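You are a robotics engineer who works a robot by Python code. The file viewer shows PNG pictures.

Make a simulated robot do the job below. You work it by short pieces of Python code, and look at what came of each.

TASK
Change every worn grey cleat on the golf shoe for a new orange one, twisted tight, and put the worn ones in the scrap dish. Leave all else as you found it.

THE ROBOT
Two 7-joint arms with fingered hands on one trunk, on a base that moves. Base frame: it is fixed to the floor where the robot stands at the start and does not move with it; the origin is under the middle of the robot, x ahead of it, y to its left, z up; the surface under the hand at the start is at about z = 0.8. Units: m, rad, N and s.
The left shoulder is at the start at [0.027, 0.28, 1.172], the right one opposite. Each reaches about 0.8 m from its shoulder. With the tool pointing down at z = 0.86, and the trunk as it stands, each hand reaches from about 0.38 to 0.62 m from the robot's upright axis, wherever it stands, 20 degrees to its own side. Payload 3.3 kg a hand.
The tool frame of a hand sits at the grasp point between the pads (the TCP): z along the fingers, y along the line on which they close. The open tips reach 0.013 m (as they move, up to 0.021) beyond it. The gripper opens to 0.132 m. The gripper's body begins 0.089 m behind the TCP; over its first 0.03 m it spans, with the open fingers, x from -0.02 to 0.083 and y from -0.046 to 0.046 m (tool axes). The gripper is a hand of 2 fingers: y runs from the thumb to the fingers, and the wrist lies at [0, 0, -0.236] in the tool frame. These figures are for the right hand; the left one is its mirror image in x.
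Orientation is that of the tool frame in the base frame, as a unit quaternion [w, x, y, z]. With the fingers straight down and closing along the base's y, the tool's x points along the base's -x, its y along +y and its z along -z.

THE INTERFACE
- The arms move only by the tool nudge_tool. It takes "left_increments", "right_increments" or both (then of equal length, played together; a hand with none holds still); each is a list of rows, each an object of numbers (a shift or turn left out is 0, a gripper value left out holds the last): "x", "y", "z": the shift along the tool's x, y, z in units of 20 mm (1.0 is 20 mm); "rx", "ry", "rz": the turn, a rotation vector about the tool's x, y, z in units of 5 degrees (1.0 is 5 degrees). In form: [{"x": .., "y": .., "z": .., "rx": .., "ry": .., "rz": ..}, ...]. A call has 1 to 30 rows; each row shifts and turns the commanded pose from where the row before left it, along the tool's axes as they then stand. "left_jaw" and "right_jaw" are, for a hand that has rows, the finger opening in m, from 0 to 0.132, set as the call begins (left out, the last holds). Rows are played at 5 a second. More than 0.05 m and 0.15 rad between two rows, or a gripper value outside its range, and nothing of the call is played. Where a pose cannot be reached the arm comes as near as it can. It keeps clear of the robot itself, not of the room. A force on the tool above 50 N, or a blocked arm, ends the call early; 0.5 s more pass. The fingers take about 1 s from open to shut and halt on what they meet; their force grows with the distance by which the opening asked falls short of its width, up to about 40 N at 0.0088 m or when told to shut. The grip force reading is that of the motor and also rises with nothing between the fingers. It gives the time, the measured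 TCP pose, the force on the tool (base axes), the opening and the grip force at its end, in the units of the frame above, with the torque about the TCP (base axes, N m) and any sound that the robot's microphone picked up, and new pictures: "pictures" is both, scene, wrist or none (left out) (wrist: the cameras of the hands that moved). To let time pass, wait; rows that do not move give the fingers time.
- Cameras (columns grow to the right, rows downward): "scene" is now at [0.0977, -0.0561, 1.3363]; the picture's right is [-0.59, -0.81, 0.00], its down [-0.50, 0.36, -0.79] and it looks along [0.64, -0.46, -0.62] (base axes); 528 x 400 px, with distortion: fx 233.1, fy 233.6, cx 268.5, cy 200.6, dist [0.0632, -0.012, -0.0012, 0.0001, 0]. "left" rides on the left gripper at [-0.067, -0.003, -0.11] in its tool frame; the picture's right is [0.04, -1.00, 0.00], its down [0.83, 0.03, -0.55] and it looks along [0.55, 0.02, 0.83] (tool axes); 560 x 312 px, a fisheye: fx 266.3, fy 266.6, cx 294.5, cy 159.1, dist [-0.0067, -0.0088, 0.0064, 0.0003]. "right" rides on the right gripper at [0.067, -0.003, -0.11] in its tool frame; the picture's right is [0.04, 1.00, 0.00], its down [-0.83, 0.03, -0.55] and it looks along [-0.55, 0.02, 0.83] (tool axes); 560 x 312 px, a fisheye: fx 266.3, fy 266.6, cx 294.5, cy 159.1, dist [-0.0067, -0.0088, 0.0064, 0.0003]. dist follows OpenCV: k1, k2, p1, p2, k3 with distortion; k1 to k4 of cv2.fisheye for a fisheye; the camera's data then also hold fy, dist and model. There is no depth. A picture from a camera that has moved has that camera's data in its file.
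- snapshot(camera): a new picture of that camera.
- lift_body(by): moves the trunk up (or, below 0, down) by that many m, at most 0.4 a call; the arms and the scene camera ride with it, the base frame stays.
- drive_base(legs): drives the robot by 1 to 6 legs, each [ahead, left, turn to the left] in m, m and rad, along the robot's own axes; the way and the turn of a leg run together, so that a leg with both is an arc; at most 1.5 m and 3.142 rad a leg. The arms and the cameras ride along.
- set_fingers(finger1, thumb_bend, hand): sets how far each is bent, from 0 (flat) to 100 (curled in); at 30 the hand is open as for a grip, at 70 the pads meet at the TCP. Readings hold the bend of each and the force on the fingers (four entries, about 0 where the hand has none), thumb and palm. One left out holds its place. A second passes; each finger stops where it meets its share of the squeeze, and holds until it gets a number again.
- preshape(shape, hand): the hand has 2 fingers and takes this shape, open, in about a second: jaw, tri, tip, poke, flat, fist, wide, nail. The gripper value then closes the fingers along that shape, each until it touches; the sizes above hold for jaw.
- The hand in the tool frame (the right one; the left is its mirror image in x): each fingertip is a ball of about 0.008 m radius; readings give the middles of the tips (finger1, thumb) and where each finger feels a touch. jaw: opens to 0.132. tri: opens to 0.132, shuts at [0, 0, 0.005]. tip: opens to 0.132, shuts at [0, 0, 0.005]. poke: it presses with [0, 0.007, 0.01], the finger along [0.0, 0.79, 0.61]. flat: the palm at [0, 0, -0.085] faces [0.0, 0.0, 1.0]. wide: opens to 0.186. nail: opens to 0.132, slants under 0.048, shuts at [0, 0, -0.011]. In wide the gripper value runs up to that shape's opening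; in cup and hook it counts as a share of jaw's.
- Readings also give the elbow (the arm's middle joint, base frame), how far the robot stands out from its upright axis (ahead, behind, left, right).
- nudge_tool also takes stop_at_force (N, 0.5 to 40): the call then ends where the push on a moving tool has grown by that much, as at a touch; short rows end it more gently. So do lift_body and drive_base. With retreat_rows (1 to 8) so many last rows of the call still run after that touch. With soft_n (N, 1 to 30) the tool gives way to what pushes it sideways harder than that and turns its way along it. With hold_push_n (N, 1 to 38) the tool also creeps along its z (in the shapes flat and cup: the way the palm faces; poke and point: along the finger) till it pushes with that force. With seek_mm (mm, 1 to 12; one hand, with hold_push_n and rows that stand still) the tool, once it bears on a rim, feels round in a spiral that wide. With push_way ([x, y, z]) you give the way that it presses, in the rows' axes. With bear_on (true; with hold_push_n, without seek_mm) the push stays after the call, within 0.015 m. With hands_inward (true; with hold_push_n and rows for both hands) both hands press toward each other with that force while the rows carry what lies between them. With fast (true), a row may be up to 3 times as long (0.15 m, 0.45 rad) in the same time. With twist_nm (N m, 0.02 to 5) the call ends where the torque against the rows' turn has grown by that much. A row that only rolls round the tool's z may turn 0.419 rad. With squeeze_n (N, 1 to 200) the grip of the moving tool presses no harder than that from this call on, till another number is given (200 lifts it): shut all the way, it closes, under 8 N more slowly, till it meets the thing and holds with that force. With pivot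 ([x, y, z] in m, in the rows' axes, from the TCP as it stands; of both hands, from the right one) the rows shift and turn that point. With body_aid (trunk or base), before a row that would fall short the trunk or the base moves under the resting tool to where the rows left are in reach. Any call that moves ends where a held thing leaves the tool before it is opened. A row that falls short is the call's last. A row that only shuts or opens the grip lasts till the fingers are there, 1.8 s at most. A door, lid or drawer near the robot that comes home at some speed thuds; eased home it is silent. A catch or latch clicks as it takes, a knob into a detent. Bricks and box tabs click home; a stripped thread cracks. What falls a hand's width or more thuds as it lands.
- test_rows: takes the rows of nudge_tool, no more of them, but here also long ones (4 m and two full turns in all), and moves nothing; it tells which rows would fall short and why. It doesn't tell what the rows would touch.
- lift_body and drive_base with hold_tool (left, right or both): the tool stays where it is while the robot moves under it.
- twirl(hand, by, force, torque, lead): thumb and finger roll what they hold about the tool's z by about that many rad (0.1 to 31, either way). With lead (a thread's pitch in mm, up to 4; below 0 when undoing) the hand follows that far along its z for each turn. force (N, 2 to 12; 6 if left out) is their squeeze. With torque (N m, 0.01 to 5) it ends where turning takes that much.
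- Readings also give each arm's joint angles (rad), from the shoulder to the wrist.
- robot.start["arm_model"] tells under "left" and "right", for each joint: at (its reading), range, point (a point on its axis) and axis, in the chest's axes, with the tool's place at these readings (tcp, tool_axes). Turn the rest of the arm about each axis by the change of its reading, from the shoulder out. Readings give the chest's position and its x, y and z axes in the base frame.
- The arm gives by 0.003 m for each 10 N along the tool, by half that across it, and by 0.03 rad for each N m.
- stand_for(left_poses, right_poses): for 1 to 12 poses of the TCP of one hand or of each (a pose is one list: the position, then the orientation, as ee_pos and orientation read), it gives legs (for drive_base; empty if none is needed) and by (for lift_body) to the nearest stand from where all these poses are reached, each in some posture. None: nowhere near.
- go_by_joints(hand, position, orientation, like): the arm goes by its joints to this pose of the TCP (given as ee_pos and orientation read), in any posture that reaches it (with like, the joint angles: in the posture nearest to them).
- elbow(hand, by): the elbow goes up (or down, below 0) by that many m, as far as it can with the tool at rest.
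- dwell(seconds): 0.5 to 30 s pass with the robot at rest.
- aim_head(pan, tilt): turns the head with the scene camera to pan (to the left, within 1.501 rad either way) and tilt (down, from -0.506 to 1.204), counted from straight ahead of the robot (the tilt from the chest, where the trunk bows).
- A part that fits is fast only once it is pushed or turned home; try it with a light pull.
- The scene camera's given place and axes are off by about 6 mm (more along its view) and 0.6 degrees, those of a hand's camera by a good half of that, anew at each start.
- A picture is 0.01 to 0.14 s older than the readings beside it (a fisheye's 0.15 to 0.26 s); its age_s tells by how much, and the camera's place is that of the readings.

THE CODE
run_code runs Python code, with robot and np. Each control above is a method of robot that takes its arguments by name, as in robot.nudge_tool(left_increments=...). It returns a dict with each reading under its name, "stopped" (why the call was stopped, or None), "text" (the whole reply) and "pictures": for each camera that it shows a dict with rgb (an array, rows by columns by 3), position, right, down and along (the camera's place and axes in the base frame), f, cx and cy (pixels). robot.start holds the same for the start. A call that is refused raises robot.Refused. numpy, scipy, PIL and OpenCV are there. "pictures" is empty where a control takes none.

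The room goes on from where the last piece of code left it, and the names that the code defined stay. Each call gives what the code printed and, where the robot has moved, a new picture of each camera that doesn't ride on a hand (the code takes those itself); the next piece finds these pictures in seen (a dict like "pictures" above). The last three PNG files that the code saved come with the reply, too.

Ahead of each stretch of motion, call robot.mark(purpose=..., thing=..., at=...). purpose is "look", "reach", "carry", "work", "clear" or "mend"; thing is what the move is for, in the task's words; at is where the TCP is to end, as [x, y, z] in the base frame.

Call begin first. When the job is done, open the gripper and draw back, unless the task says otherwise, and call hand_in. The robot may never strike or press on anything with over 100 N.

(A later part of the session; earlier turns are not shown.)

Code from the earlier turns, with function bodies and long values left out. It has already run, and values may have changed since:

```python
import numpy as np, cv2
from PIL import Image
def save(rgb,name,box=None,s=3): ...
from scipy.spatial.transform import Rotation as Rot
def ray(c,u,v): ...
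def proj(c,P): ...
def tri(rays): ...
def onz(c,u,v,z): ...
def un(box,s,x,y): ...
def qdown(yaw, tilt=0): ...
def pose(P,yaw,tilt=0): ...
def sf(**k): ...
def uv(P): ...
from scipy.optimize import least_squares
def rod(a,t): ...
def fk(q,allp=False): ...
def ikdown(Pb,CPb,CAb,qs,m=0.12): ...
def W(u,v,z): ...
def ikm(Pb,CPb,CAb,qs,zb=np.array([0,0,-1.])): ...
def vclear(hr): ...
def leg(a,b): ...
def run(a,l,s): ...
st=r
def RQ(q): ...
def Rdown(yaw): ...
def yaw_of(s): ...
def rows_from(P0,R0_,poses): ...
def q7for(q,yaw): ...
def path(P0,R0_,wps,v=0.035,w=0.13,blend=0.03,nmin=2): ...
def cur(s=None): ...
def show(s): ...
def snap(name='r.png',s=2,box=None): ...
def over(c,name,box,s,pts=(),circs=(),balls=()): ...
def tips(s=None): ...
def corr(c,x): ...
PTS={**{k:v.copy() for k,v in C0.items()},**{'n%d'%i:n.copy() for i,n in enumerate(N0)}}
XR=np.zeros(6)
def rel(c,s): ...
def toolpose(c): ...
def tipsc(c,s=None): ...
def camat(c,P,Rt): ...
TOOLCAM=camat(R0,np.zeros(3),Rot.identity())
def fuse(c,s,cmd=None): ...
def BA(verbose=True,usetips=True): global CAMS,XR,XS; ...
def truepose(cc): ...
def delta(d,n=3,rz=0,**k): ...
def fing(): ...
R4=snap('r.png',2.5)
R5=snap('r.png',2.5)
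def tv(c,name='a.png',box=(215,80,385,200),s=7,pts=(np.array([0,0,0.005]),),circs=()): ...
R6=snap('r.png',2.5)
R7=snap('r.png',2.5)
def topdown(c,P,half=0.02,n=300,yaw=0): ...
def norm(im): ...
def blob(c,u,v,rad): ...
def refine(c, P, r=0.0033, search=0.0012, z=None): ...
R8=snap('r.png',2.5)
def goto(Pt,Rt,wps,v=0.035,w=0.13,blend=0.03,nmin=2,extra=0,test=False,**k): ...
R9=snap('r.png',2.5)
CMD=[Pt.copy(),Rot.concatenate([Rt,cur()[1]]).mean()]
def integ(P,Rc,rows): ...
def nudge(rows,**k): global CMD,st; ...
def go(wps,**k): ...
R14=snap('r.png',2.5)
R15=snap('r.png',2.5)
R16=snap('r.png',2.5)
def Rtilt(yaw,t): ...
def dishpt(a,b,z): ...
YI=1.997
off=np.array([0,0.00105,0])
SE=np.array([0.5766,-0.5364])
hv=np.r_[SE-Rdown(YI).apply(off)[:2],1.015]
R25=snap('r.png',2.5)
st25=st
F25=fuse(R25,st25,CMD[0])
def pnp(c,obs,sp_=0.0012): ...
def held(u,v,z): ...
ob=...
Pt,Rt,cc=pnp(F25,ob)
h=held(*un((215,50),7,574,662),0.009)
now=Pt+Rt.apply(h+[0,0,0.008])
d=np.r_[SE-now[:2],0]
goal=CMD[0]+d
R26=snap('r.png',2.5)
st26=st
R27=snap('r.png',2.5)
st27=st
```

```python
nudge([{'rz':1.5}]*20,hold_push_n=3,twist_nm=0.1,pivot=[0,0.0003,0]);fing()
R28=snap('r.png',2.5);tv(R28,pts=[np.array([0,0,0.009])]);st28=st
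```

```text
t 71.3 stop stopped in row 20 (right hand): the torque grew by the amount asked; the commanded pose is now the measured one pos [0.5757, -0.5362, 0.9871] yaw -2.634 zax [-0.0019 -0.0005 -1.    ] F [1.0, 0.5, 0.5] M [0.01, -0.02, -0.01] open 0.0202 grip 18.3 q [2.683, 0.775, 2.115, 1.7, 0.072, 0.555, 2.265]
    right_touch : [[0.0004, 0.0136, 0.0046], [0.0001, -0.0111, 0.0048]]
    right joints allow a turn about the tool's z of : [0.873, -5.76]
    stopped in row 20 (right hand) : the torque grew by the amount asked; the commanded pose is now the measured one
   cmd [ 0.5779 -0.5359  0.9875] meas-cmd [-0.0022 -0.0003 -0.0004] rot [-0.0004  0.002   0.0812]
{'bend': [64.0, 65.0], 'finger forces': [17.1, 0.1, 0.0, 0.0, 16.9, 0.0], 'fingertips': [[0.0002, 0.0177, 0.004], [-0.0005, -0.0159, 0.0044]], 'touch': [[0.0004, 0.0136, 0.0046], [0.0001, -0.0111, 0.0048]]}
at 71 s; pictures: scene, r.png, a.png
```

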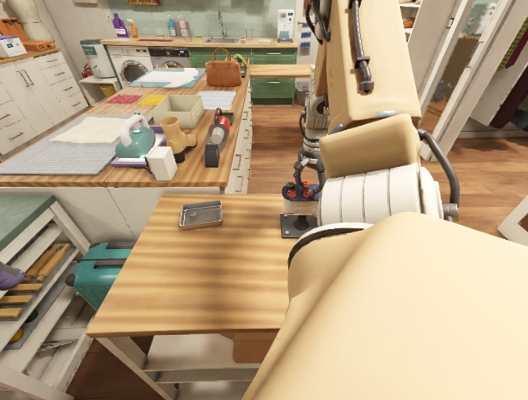

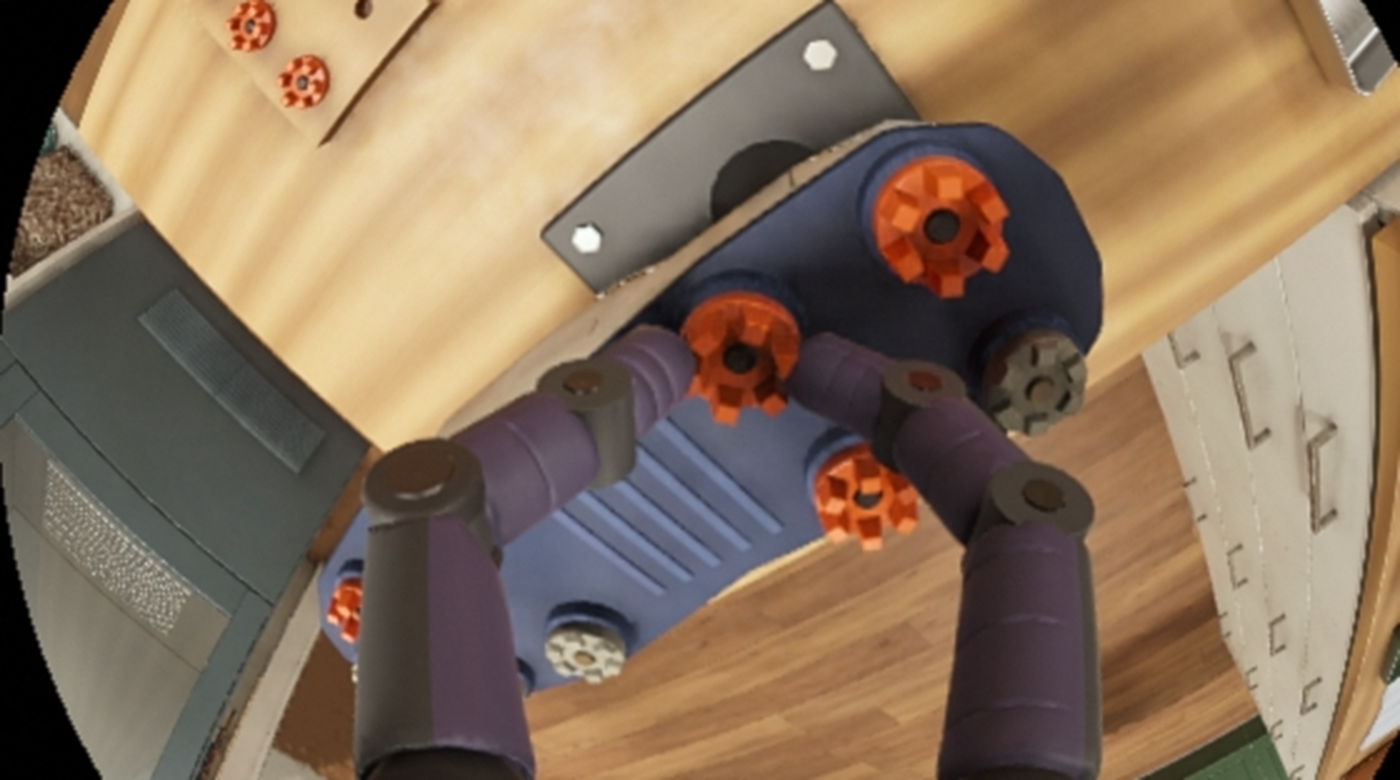

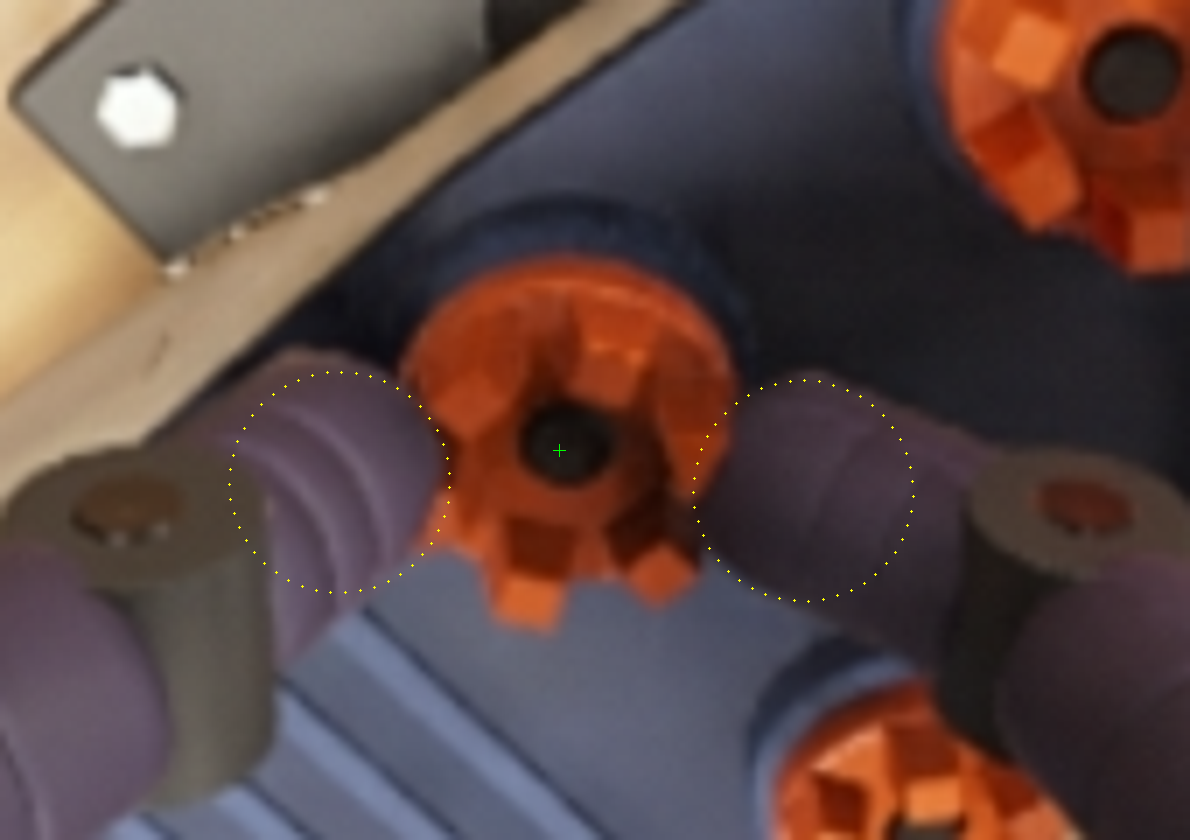

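```python
CMD=list(cur())
for i in range(3):
    nudge([{'rz':0.6},{'rz':0.6},{}],twist_nm=0.3,squeeze_n=25)
    if st['stopped'] or st['right_moment'][2]>0.22: break
fing()
R29=snap('r.png',2.5);tv(R29,pts=[np.array([0,0,0.009])]);st29=st
```

```text
t 72.2 stop None pos [0.5758, -0.5358, 0.9871] yaw -2.733 zax [-0.0027 -0.0067 -1.    ] F [-0.1, -1.7, -0.1] M [-0.01, 0.01, 0.22] open 0.02 grip 25.0 q [2.677, 0.768, 2.107, 1.709, 0.093, 0.546, 2.372]
    right_touch : [[0.0, 0.0124, 0.0048], [0.0001, -0.0106, 0.0051]]
    right joints allow a turn about the tool's z of : [0.873, -5.934]
   cmd [ 0.5757 -0.5362  0.9871] meas-cmd [0.0001 0.0004 0.    ] rot [-0.0062  0.0008  0.0062]
t 72.8 stop None pos [0.5759, -0.536, 0.9869] yaw -2.836 zax [-0.0073 -0.0052 -1.    ] F [-0.3, 1.3, 3.5] M [0.02, 0.0, 0.34] open 0.0202 grip 25.0 q [2.686, 0.775, 2.121, 1.705, 0.063, 0.548, 2.466]
    right_touch : [[-0.0012, 0.0131, 0.0052], [0.0015, -0.0116, 0.0052]]
    right joints allow a turn about the tool's z of : [0.698, -6.109]
   cmd [ 0.5757 -0.5362  0.9871] meas-cmd [ 0.0002  0.0002 -0.0002] rot [-0.0046  0.0054  0.0073]
{'bend': [65.0, 65.0], 'finger forces': [23.9, 0.0, 0.0, 0.0, 26.3, 0.1], 'fingertips': [[0.0002, 0.0177, 0.004], [-0.0005, -0.0159, 0.0044]], 'touch': [[-0.0012, 0.0131, 0.0052], [0.0015, -0.0116, 0.0052]]}
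at 73 s; pictures: scene, r.png, a.png
```

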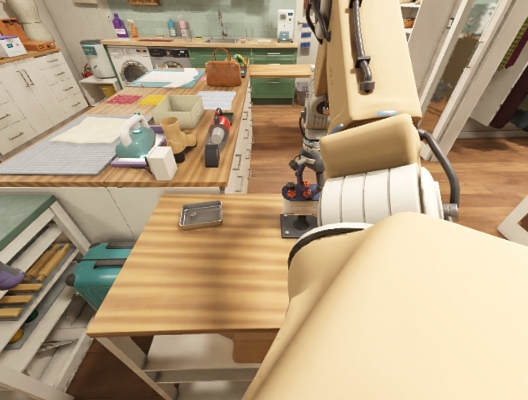

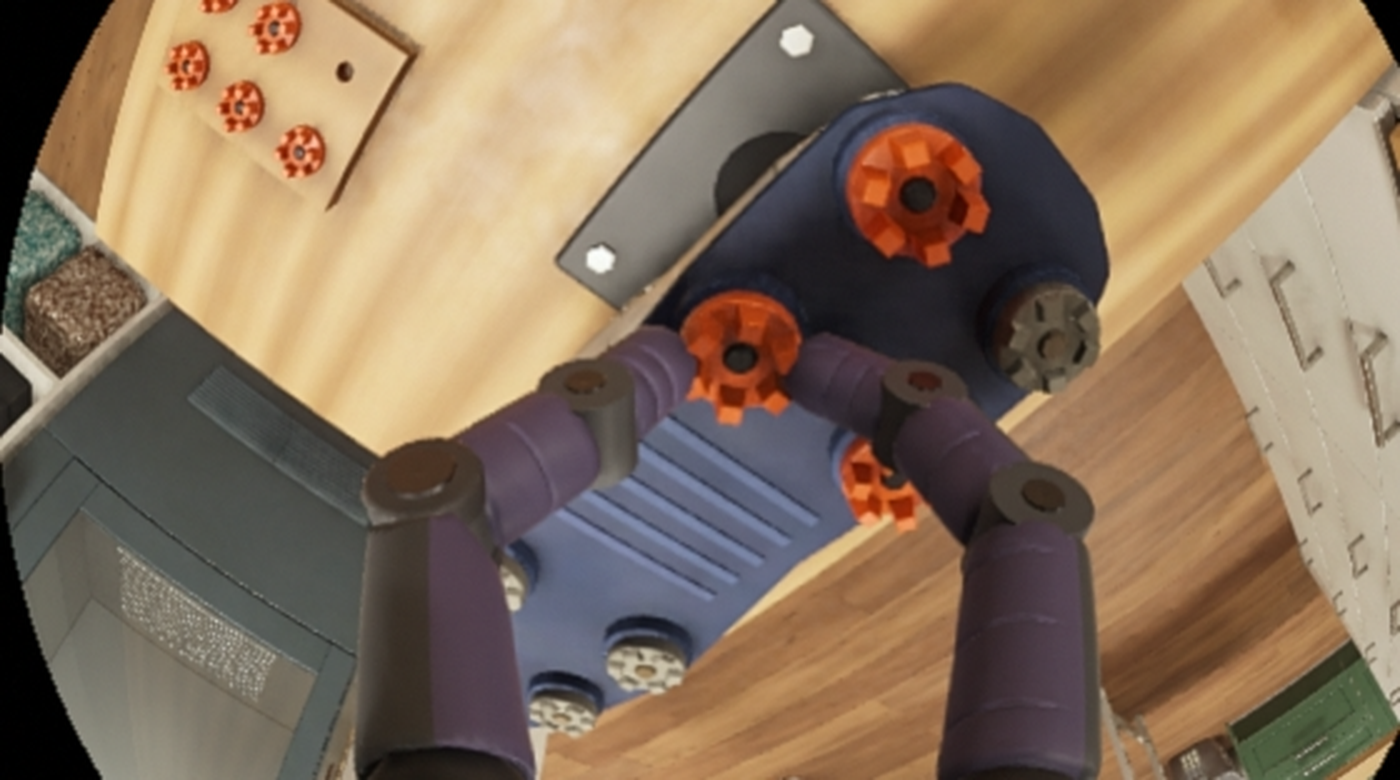

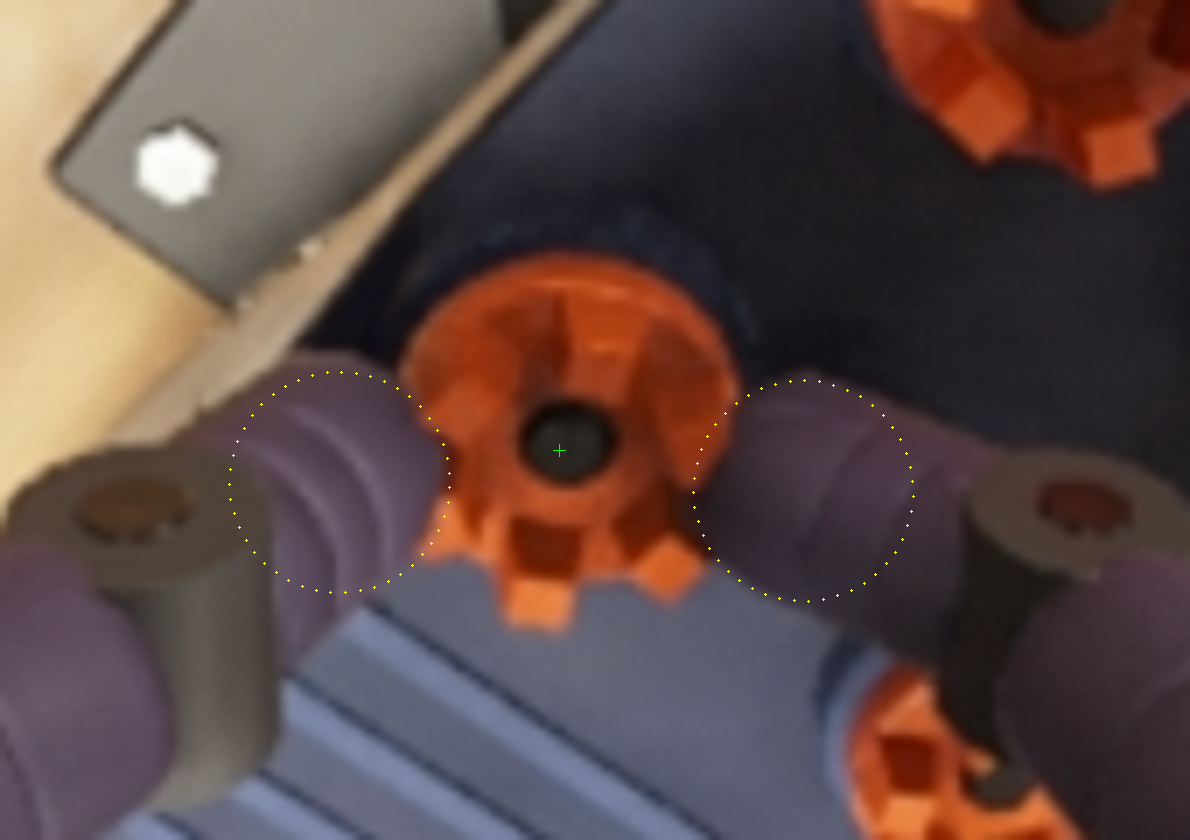

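```python
def legang(c,z=0.009):
    """angle of the cleat's leg pattern in the tool frame (deg, mod 60), from the legs' lower silhouettes"""
    tc=corr(TOOLCAM|{'rgb':c['rgb']},XR);return tc
def strip(cs,name='c.png',box=(268,112,324,176),s=7):
    ims=[np.array(Image.fromarray(np.asarray(c['rgb']).astype(np.uint8)).crop(box).resize(((box[2]-box[0])*s,(box[3]-box[1])*s),Image.BICUBIC)) for c in cs]
    Image.fromarray(np.hstack(ims)).save(name)
nudge([{'rz':0.4},{'rz':0.4},{},{}],twist_nm=0.15);fing()
R30=snap('r.png',2.5);st30=st
strip([R28,R29,R30])
```

```text
t 74.1 stop None pos [0.5755, -0.5362, 0.987] yaw -2.901 zax [-0.0052 -0.0067 -1.    ] F [-0.8, 1.1, 3.1] M [0.04, 0.02, 0.39] open 0.0202 grip 25.3 q [2.697, 0.78, 2.124, 1.705, 0.047, 0.546, 2.524]
    left_mean force : [-0.05, -0.08, 0.02]
    right_mean force : [-0.42, 0.56, 2.34]
    right_touch : [[-0.0003, 0.0136, 0.0046], [0.001, -0.0104, 0.0052]]
    right joints allow a turn about the tool's z of : [0.698, -6.109]
   cmd [ 0.5757 -0.5362  0.9871] meas-cmd [-0.0002  0.     -0.0001] rot [-0.0061  0.0033  0.0124]
{'bend': [65.0, 65.0], 'finger forces': [23.7, 0.0, 0.0, 0.0, 27.8, 0.1], 'fingertips': [[0.0002, 0.0177, 0.004], [-0.0005, -0.0159, 0.0044]], 'touch': [[-0.0003, 0.0136, 0.0046], [0.001, -0.0104, 0.0052]]}
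at 74 s; pictures: scene, r.png, c.png
```

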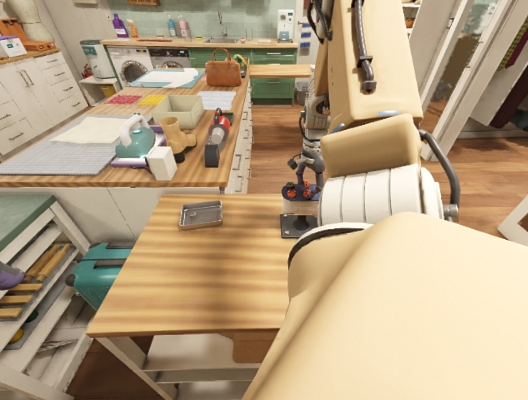

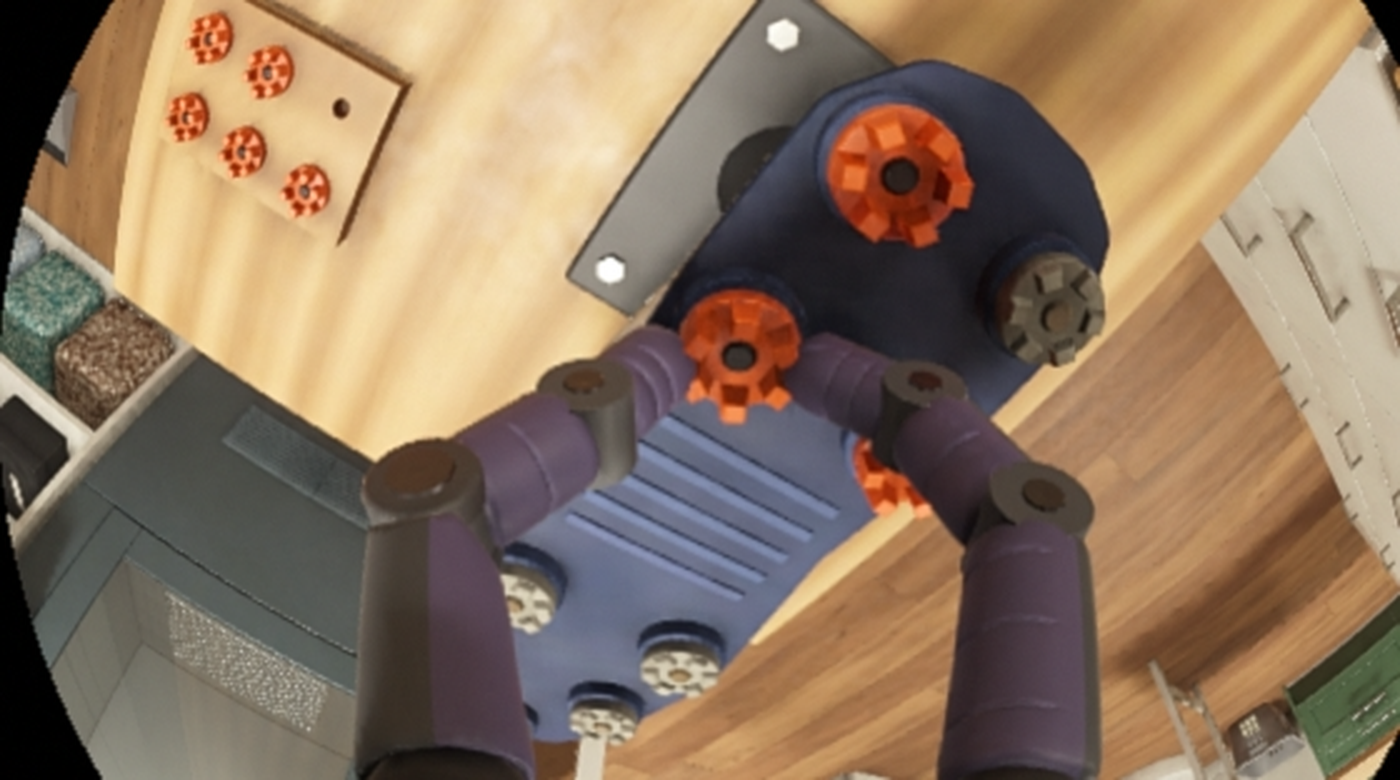

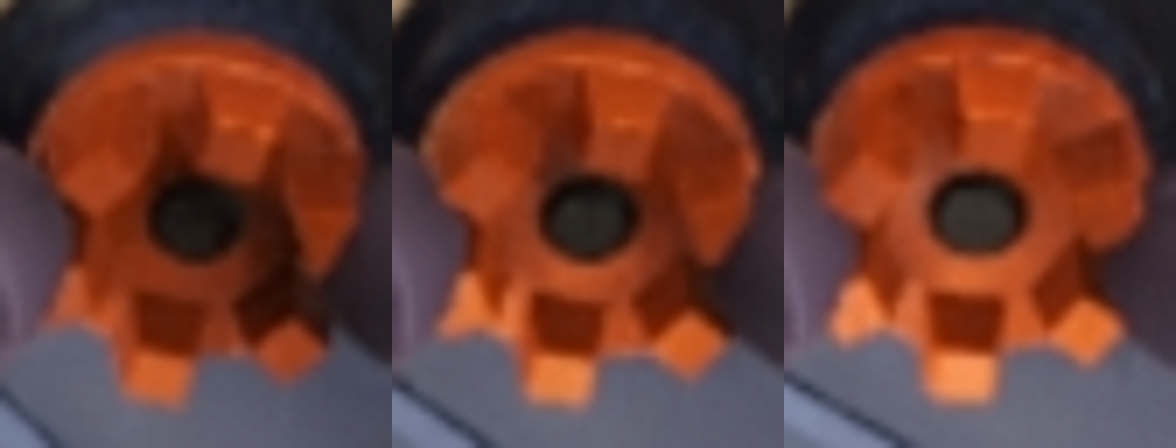

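```python
def zof(cc,q,xy):
    o,d=ray(cc,*q);t=((np.array(xy)-o[:2])@d[:2])/(d[:2]@d[:2]);P=o+t*d
    return round(P[2],4),round(float(np.linalg.norm(P[:2]-xy)),4)
def camof(R_): return [c for c in CAMS if c['rgb'] is R_['rgb']][0]
for nm,R_,q in (('R4',R4,(571,468)),('R5',R5,(560,481)),('R6',R6,(571,464)),('R7',R7,(558,382)),('R8',R8,(573,396)),('R9',R9,(499,559)),('R14',R14,(552,481)),('R15',R15,(546,463)),('R16',R16,(554,471))):
    print(nm,zof(camof(R_),un((215,80),7,*q),SE))
for nm,R_,s_,q,ob in (('R26',R26,st26,(573,448),{'o3':(569,188),'o2':(931,201),'F':(755,11),'C':(1144,484),'B':(1181,569),'A':(1144,653)}),('R27',R27,st27,(563,448),{'o2':(507,289),'o3':(669,516),'n0':(1176,91),'n1':(1235,134),'n4':(1198,209)}),('R28',R28,st28,(566,444),{'o3':(941,227),'F':(1042,389),'o2':(867,497),'C':(583,658)}),('R30',R30,st30,(564,440),{'o3':(901,176),'F':(1057,316),'C':(680,675),'B':(603,726),'D':(514,604)})):
    Pt,Rt,cc=pnp(fuse(R_,s_),[(PTS[k],np.array(un((0,0),2.5,*v)),0.5) for k,v in ob.items()])
    print(nm,Pt,zof(cc,un((215,80),7,*q),SE))
```

```text
R4 (np.float64(0.9761), 0.0004)
R5 (np.float64(0.976), 0.0001)
R6 (np.float64(0.9742), 0.0012)
R7 (np.float64(0.9768), 0.0)
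R8 (np.float64(0.9778), 0.0001)
R9 (np.float64(0.9778), 0.0002)
R14 (np.float64(0.9784), 0.0002)
R15 (np.float64(0.9782), 0.0003)
R16 (np.float64(0.9791), 0.0004)
pnp res [ 0.4  1.2 -0.5 -0.5  0.8 -1.5  0.3  1.5 -1.4 -0.3 -0.4 -0.9]
R26 [ 0.5777 -0.5356  0.9878] (np.float64(0.9786), 0.0003)
pnp res [-0.2  5.4  3.3  0.5 -2.3 -4.7 -1.4 -4.7  0.1 -4.1]
R27 [ 0.5763 -0.5356  0.9882] (np.float64(0.9781), 0.0009)
pnp res [ 0.5 -0.9 -1.8  0.9  0.7 -0.4  0.7  0.6]
R28 [ 0.5763 -0.5361  0.9858] (np.float64(0.9761), 0.0001)
pnp res [-0.4 -0.6 -0.6 -0.1  0.8 -0.3  0.6  0.4  0.   0.9]
R30 [ 0.5761 -0.5358  0.9863] (np.float64(0.9766), 0.0003)
at 74 s; pictures: none, as the robot has not moved
```

```python
CMD[0]=np.array([0.5760,-0.5360,0.9863])
robot.mark(purpose='clear',thing='new orange cleat',at=[0.576,-0.536,1.01])
nudge([{'rz':-0.2},{}],right_jaw=0.036)
ZW=0.9828
g=np.r_[PTS['F'][:2],ZW+0.001]
robot.mark(purpose='reach',thing='worn grey cleat',at=[float(x) for x in g])
go([(np.r_[CMD[0][:2],1.012],CMD[1]),(np.r_[g[:2],1.012],Rdown(-2.716)),(g,Rdown(-2.716))],v=0.018,blend=0.01,extra=1);fing()
R31=snap('r.png',2.5);tv(R31,pts=[np.array([0,0,0.0074])]);st31=st
```

```text
t 75.0 stop None pos [0.5759, -0.5357, 0.9868] yaw -2.891 zax [-0.0055 -0.0047 -1.    ] F [0.5, 0.1, -0.5] M [0.0, 0.0, 0.0] open 0.0361 grip 0.0 q [2.697, 0.777, 2.122, 1.709, 0.051, 0.546, 2.517]
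    right joints allow a turn about the tool's z of : [0.698, -6.109]
   cmd [ 0.576  -0.536   0.9863] meas-cmd [-0.0001  0.0003  0.0005] rot [-0.0042  0.0035  0.0051]
t 77.1 stop None pos [0.6053, -0.5996, 0.9845] yaw -2.714 zax [-0.0003 -0.0082 -1.    ] F [0.8, -0.4, -1.1] M [-0.04, -0.01, 0.02] open 0.0362 grip 0.1 q [2.485, 0.812, 2.325, 1.428, 0.079, 0.703, 2.473]
    right joints allow a turn about the tool's z of : [0.698, -6.283]
   cmd [ 0.6061 -0.5997  0.9838] meas-cmd [-0.0008  0.0001  0.0007] rot [-0.0082  0.0003  0.0018]
{'bend': [59.0, 59.0], 'finger forces': [0.0, 0.0, 0.1, 0.0, 0.0, 0.1], 'fingertips': [[-0.0009, 0.026, 0.0049], [0.0002, -0.027, 0.0057]]}
at 77 s; pictures: scene, r.png, a.png
```

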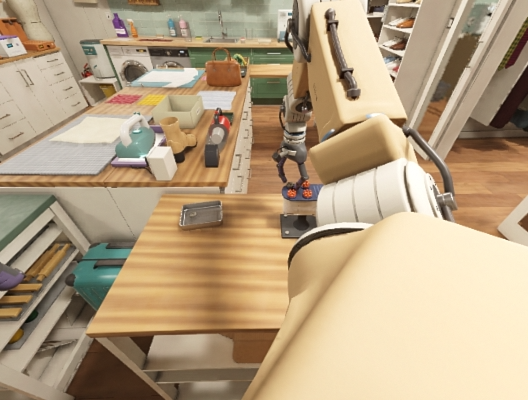

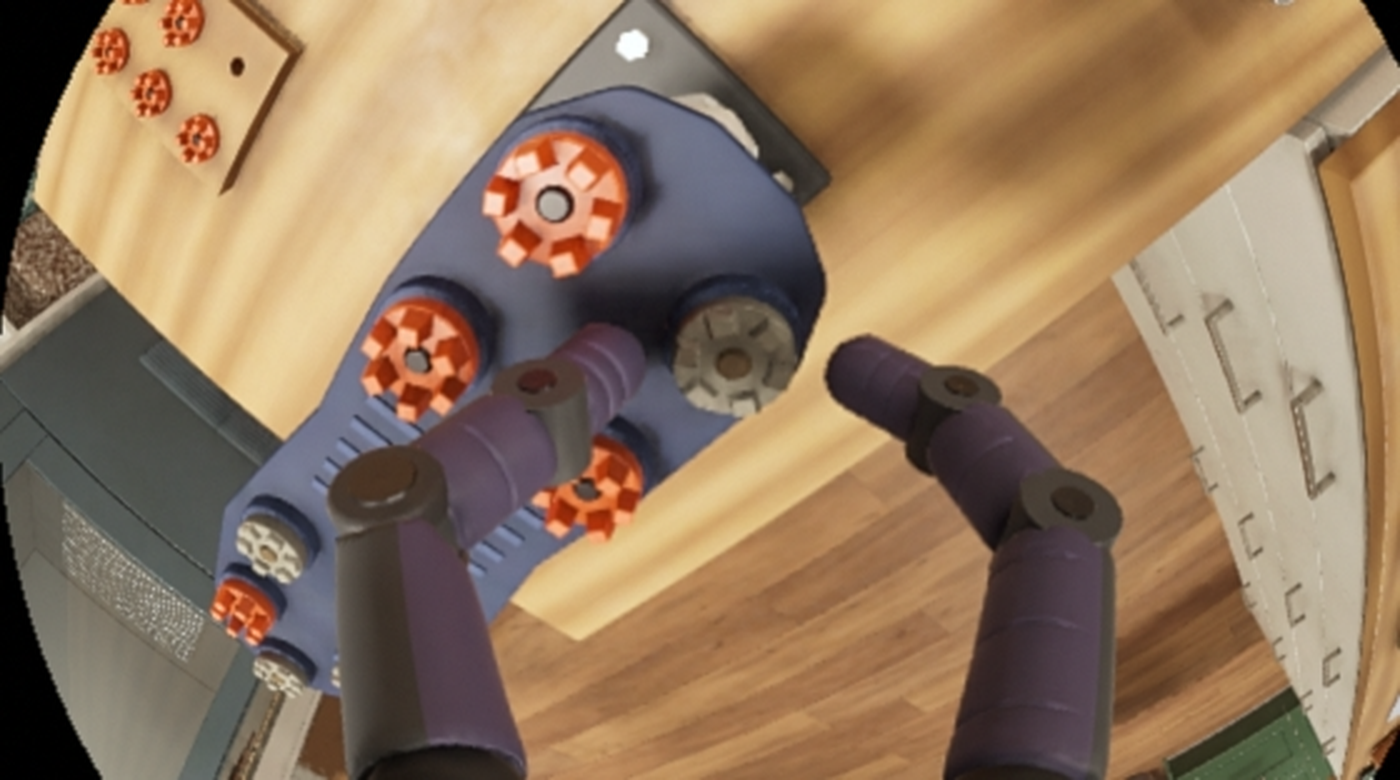

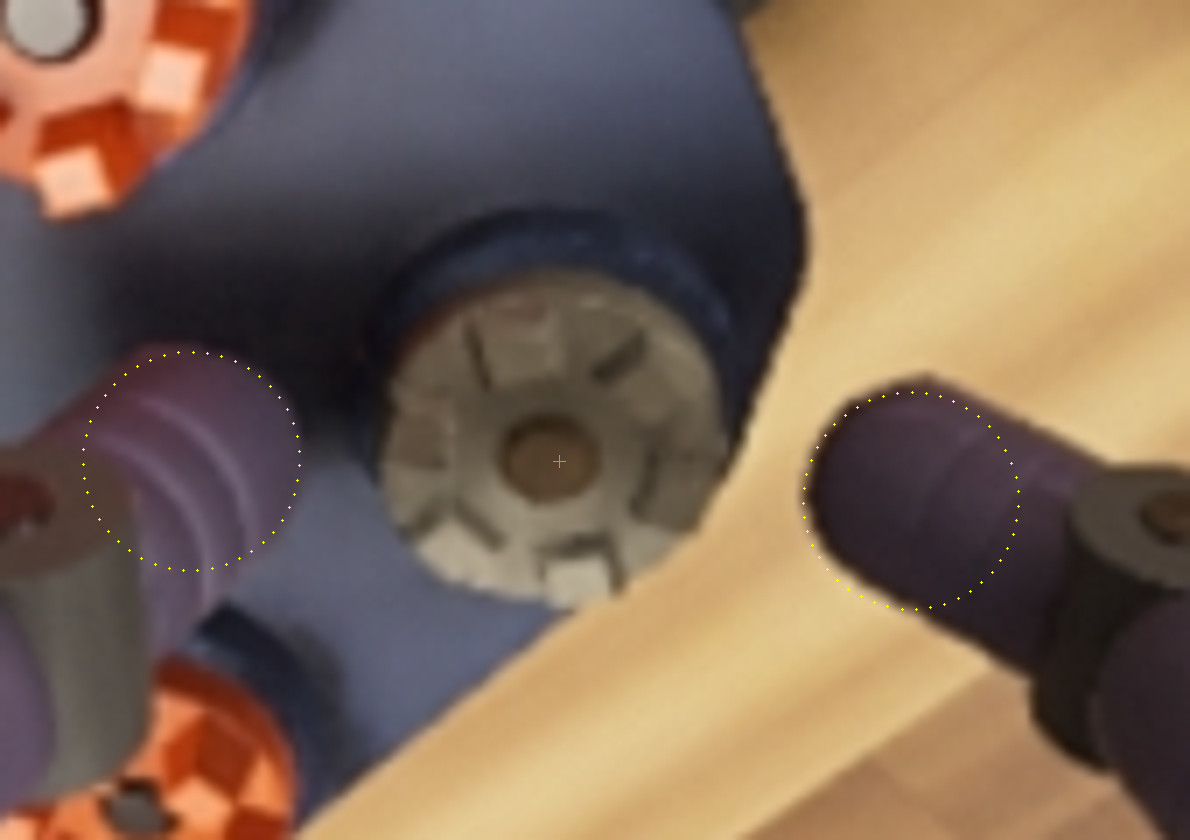

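```python
def px(d,s=0.5): return [(PTS[k],np.array(un((0,0),2.5,*v)),s) for k,v in d.items()]
F31=fuse(R31,st31,CMD[0])
Pt,Rt,cc=pnp(F31,px({'o3':(554,204),'E':(417,360),'o2':(589,489),'D':(268,553),'A':(277,677)})+[(PTS['F'],np.array(un((215,80),7,549,461)),0.25)])
print(Pt,Pt-CMD[0],Rt.apply([0,0,1]))
CMD=[Pt,Rot.from_rotvec([-0.005,0.001,0.002])*CMD[1]]
g=np.r_[PTS['F'][:2],ZW]
robot.mark(purpose='work',thing='worn grey cleat',at=[float(x) for x in g])
go([(g,Rdown(-2.716))],nmin=1,v=1,w=1,extra=2,right_jaw=0.0,squeeze_n=18);fing()
R32=snap('r.png',2.5)
for i in range(3):
    nudge([{'rz':-0.6},{'rz':-0.6}])
fing()
R33=snap('r.png',2.5);tv(R33,pts=[np.array([0,0,0.0064])]);strip([R32,R33])
```

```text
pnp res [ 0.9 -0.2  0.7 -0.2 -1.5 -0.9 -0.2  1.3  1.3  2.1 -0.3 -0.3]
[ 0.6065 -0.6004  0.984 ] [ 0.0004 -0.0006  0.0002] [-0.0028 -0.0073 -1.    ]
t 78.4 stop None pos [0.6041, -0.5988, 0.9825] yaw -2.714 zax [ 0.0015  0.0024 -1.    ] F [-1.1, 0.4, -0.5] M [-0.04, 0.03, -0.03] open 0.0219 grip 17.8 q [2.478, 0.819, 2.33, 1.415, 0.08, 0.717, 2.473]
    left_mean force : [0.04, 0.25, -0.01]
    right_mean force : [-0.83, 0.83, 0.28]
    right_touch : [[-0.0001, 0.0148, 0.0055], [0.0002, -0.0114, 0.005]]
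    right joints allow a turn about the tool's z of : [0.698, -6.283]
   cmd [ 0.6061 -0.5997  0.9828] meas-cmd [-0.002   0.0009 -0.0003] rot [ 0.0024 -0.0015  0.0018]
{'bend': [64.0, 64.0], 'finger forces': [14.8, 0.0, 0.1, 0.0, 16.0, 0.0], 'fingertips': [[-0.0002, 0.0192, 0.0043], [0.0004, -0.0173, 0.0031]], 'touch': [[-0.0001, 0.0148, 0.0055], [0.0002, -0.0114, 0.005]]}
t 79.2 stop None pos [0.6057, -0.5977, 0.9833] yaw -2.613 zax [-0.003   0.0033 -1.    ] F [-2.0, 1.1, -0.5] M [-0.03, 0.01, -0.15] open 0.021 grip 18.2 q [2.463, 0.806, 2.318, 1.415, 0.113, 0.716, 2.395]
    right_touch : [[0.0, 0.0127, 0.0061], [0.0008, -0.0121, 0.0059]]
    right joints allow a turn about the tool's z of : [0.873, -6.109]
   cmd [ 0.6061 -0.5997  0.9828] meas-cmd [-0.0004  0.002   0.0005] rot [ 0.0033  0.003  -0.002 ]
t 80.1 stop None pos [0.6057, -0.5978, 0.9835] yaw -2.509 zax [-0.0019 -0.0006 -1.    ] F [-2.2, 0.9, 0.7] M [0.02, 0.01, -0.2] open 0.021 grip 18.2 q [2.452, 0.798, 2.3, 1.417, 0.15, 0.71, 2.313]
    right_touch : [[-0.0006, 0.0129, 0.0064], [-0.0002, -0.0114, 0.0055]]
    right joints allow a turn about the tool's z of : [1.047, -6.109]
   cmd [ 0.6061 -0.5997  0.9828] meas-cmd [-0.0004  0.0019  0.0007] rot [-0.0006  0.0019 -0.0029]
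t 80.7 stop None pos [0.6057, -0.5978, 0.9832] yaw -2.408 zax [-0.0052  0.0023 -1.    ] F [-2.8, -0.2, 3.2] M [0.02, 0.01, -0.1] open 0.021 grip 18.2 q [2.433, 0.789, 2.29, 1.412, 0.185, 0.712, 2.232]
    right_touch : [[0.0001, 0.0133, 0.0061], [0.0005, -0.012, 0.006]]
    right joints allow a turn about the tool's z of : [1.047, -5.934]
   cmd [ 0.6061 -0.5997  0.9828] meas-cmd [-0.0004  0.0019  0.0004] rot [ 0.0023  0.0052 -0.0058]
{'bend': [64.0, 64.0], 'finger forces': [15.8, 0.0, 0.1, 0.1, 17.7, 0.1], 'fingertips': [[-0.0003, 0.0184, 0.0041], [0.0004, -0.0173, 0.0031]], 'touch': [[0.0001, 0.0133, 0.0061], [0.0005, -0.012, 0.006]]}
at 81 s; pictures: scene, r.png, a.png, c.png
```

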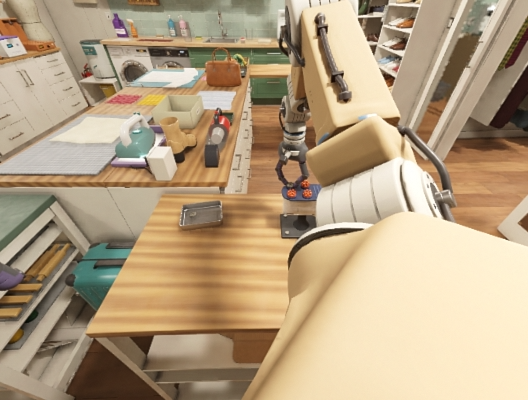

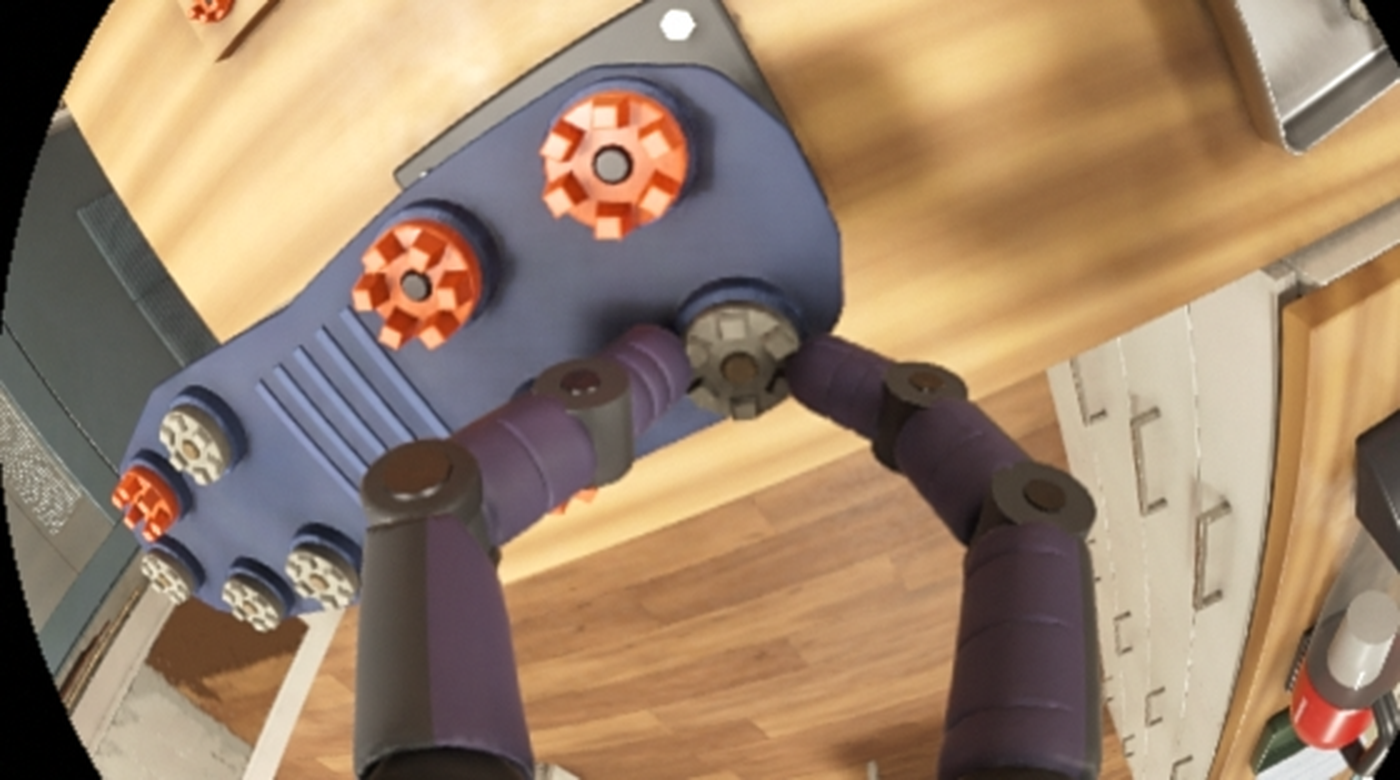

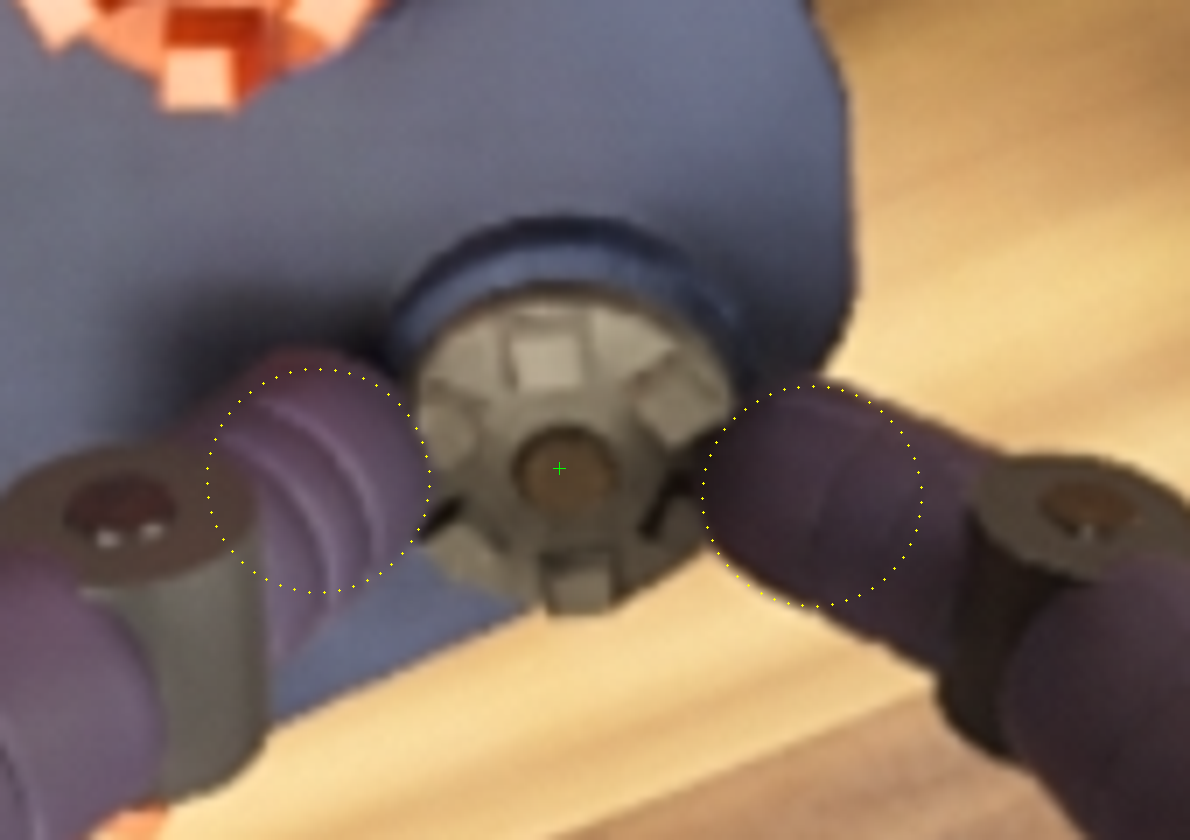

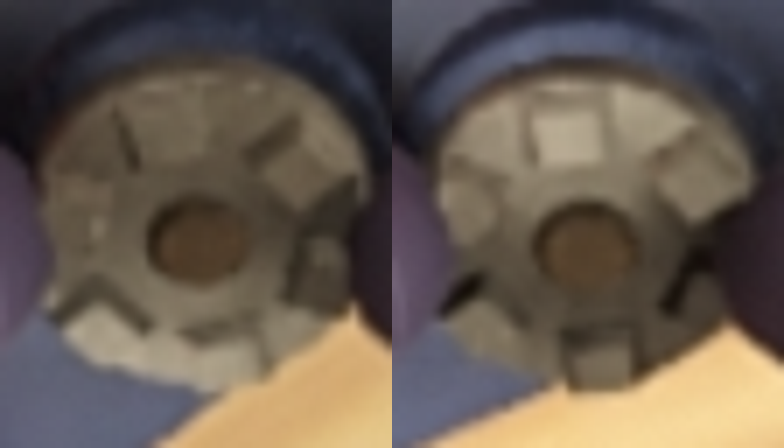

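```python
nudge([{'rz':-2,'z':-0.0012/0.02/8}]*8+[{}],squeeze_n=14,twist_nm=0.25);fing()
R34=snap('r.png',2.5);tv(R34,pts=[np.array([0,0,0.0064])]);st34=st
```

```text
t 82.7 stop None pos [0.6052, -0.6008, 0.9855] yaw -1.001 zax [-0.0045  0.0002 -1.    ] F [-1.1, -1.2, 2.0] M [-0.03, 0.02, 0.0] open 0.0206 grip 13.3 q [2.225, 0.707, 2.089, 1.353, 0.675, 0.646, 1.117]
    right_touch : [[0.0007, 0.0131, 0.0064], [0.0004, -0.0115, 0.0068]]
    right joints allow a turn about the tool's z of : [2.443, -4.538]
   cmd [ 0.6061 -0.5997  0.984 ] meas-cmd [-0.0009 -0.0011  0.0015] rot [0.0002 0.0045 0.005 ]
{'bend': [64.0, 65.0], 'finger forces': [11.7, 0.1, 0.1, 0.1, 13.5, 0.0], 'fingertips': [[-0.0003, 0.0184, 0.0041], [0.0003, -0.0171, 0.0053]], 'touch': [[0.0007, 0.0131, 0.0064], [0.0004, -0.0115, 0.0068]]}
at 83 s; pictures: scene, r.png, a.png
```

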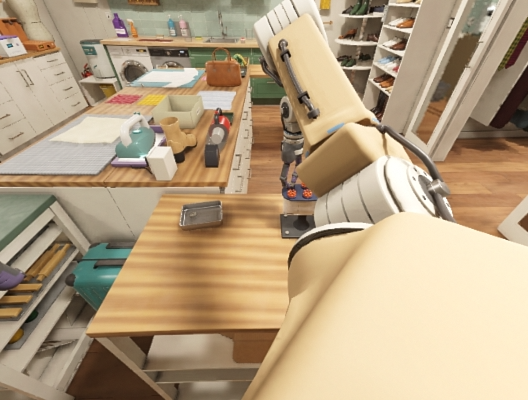

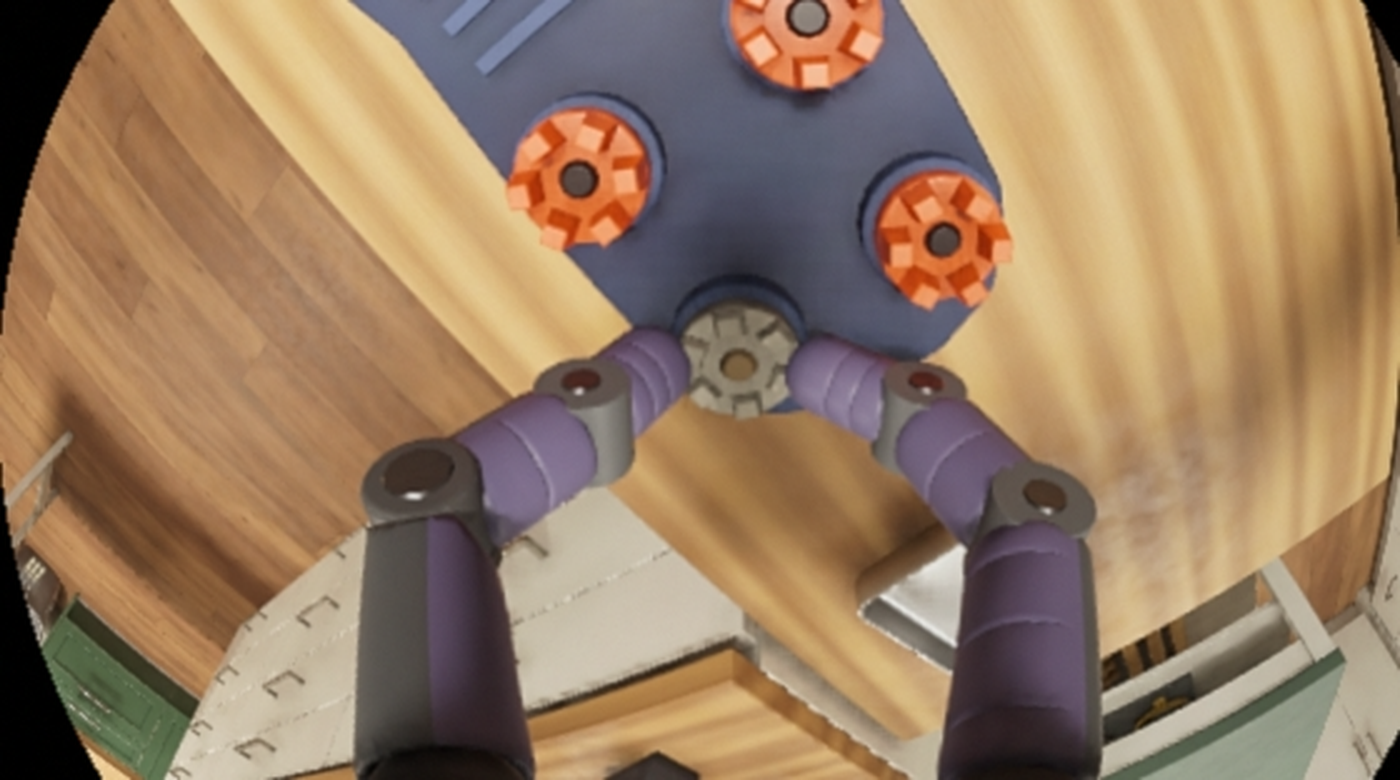

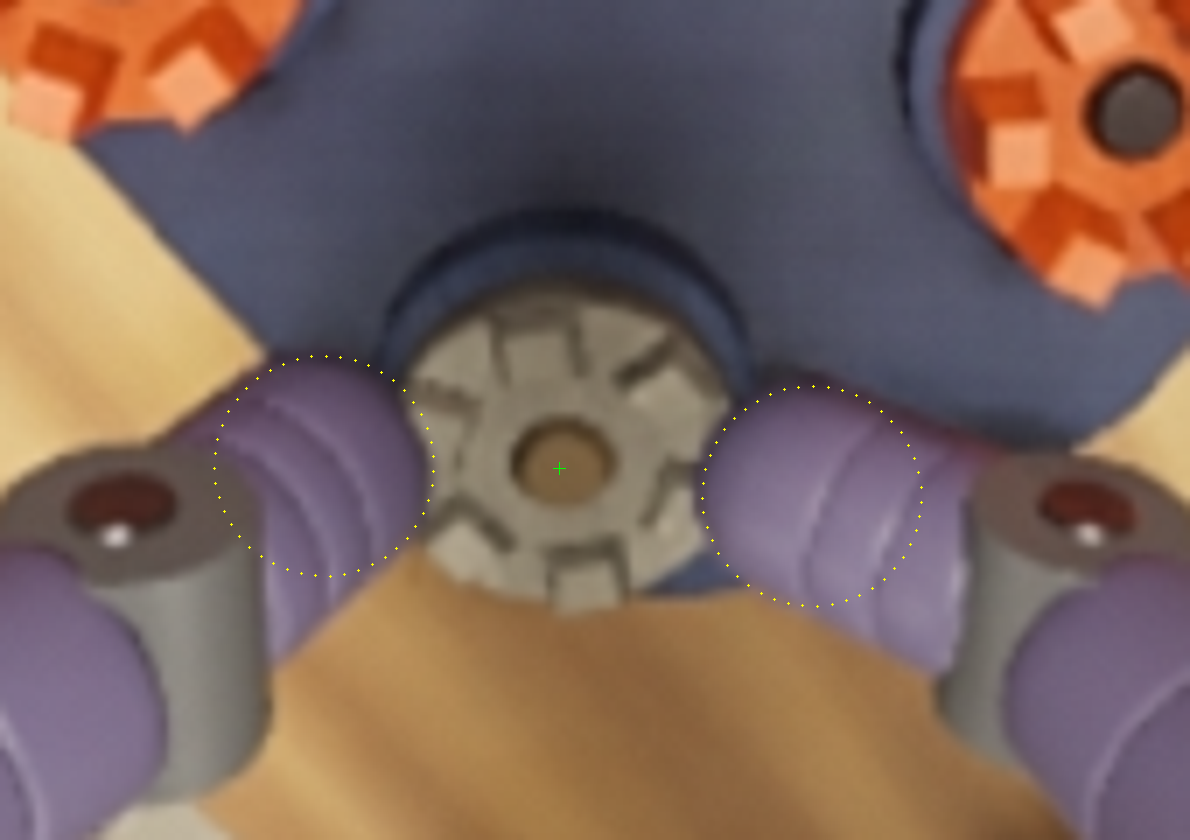

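```python
nudge([{'rz':-2,'z':0.03}]*2+[{'rz':-3.5}]*9+[{'rz':-2},{}],squeeze_n=5,twist_nm=0.15);fing()
R35=snap('r.png',2.5);tv(R35,pts=[np.array([0,0,0.004])]);st35=st
```

```text
t 85.5 stop None pos [0.6057, -0.5987, 0.983] yaw 2.271 zax [ 0.0035  0.0028 -1.    ] F [1.0, 0.8, 5.2] M [0.0, 0.02, -0.06] open 0.0223 grip 5.0 q [1.902, 0.67, 1.813, 1.178, 1.253, 0.396, -1.794]
    right_touch : [[0.0007, 0.0138, 0.0046], [0.0002, -0.0113, 0.0047]]
    right joints allow a turn about the tool's z of : [5.76, -1.222]
   cmd [ 0.6061 -0.5997  0.9828] meas-cmd [-0.0004  0.001   0.0002] rot [ 0.0028 -0.0035  0.0037]
{'bend': [63.0, 64.0], 'finger forces': [5.4, 0.0, 0.1, 0.0, 6.4, 0.0], 'fingertips': [[0.0, 0.0188, 0.0048], [0.0006, -0.0177, 0.0053]], 'touch': [[0.0007, 0.0138, 0.0046], [0.0002, -0.0113, 0.0047]]}
at 85 s; pictures: scene, r.png, a.png
```

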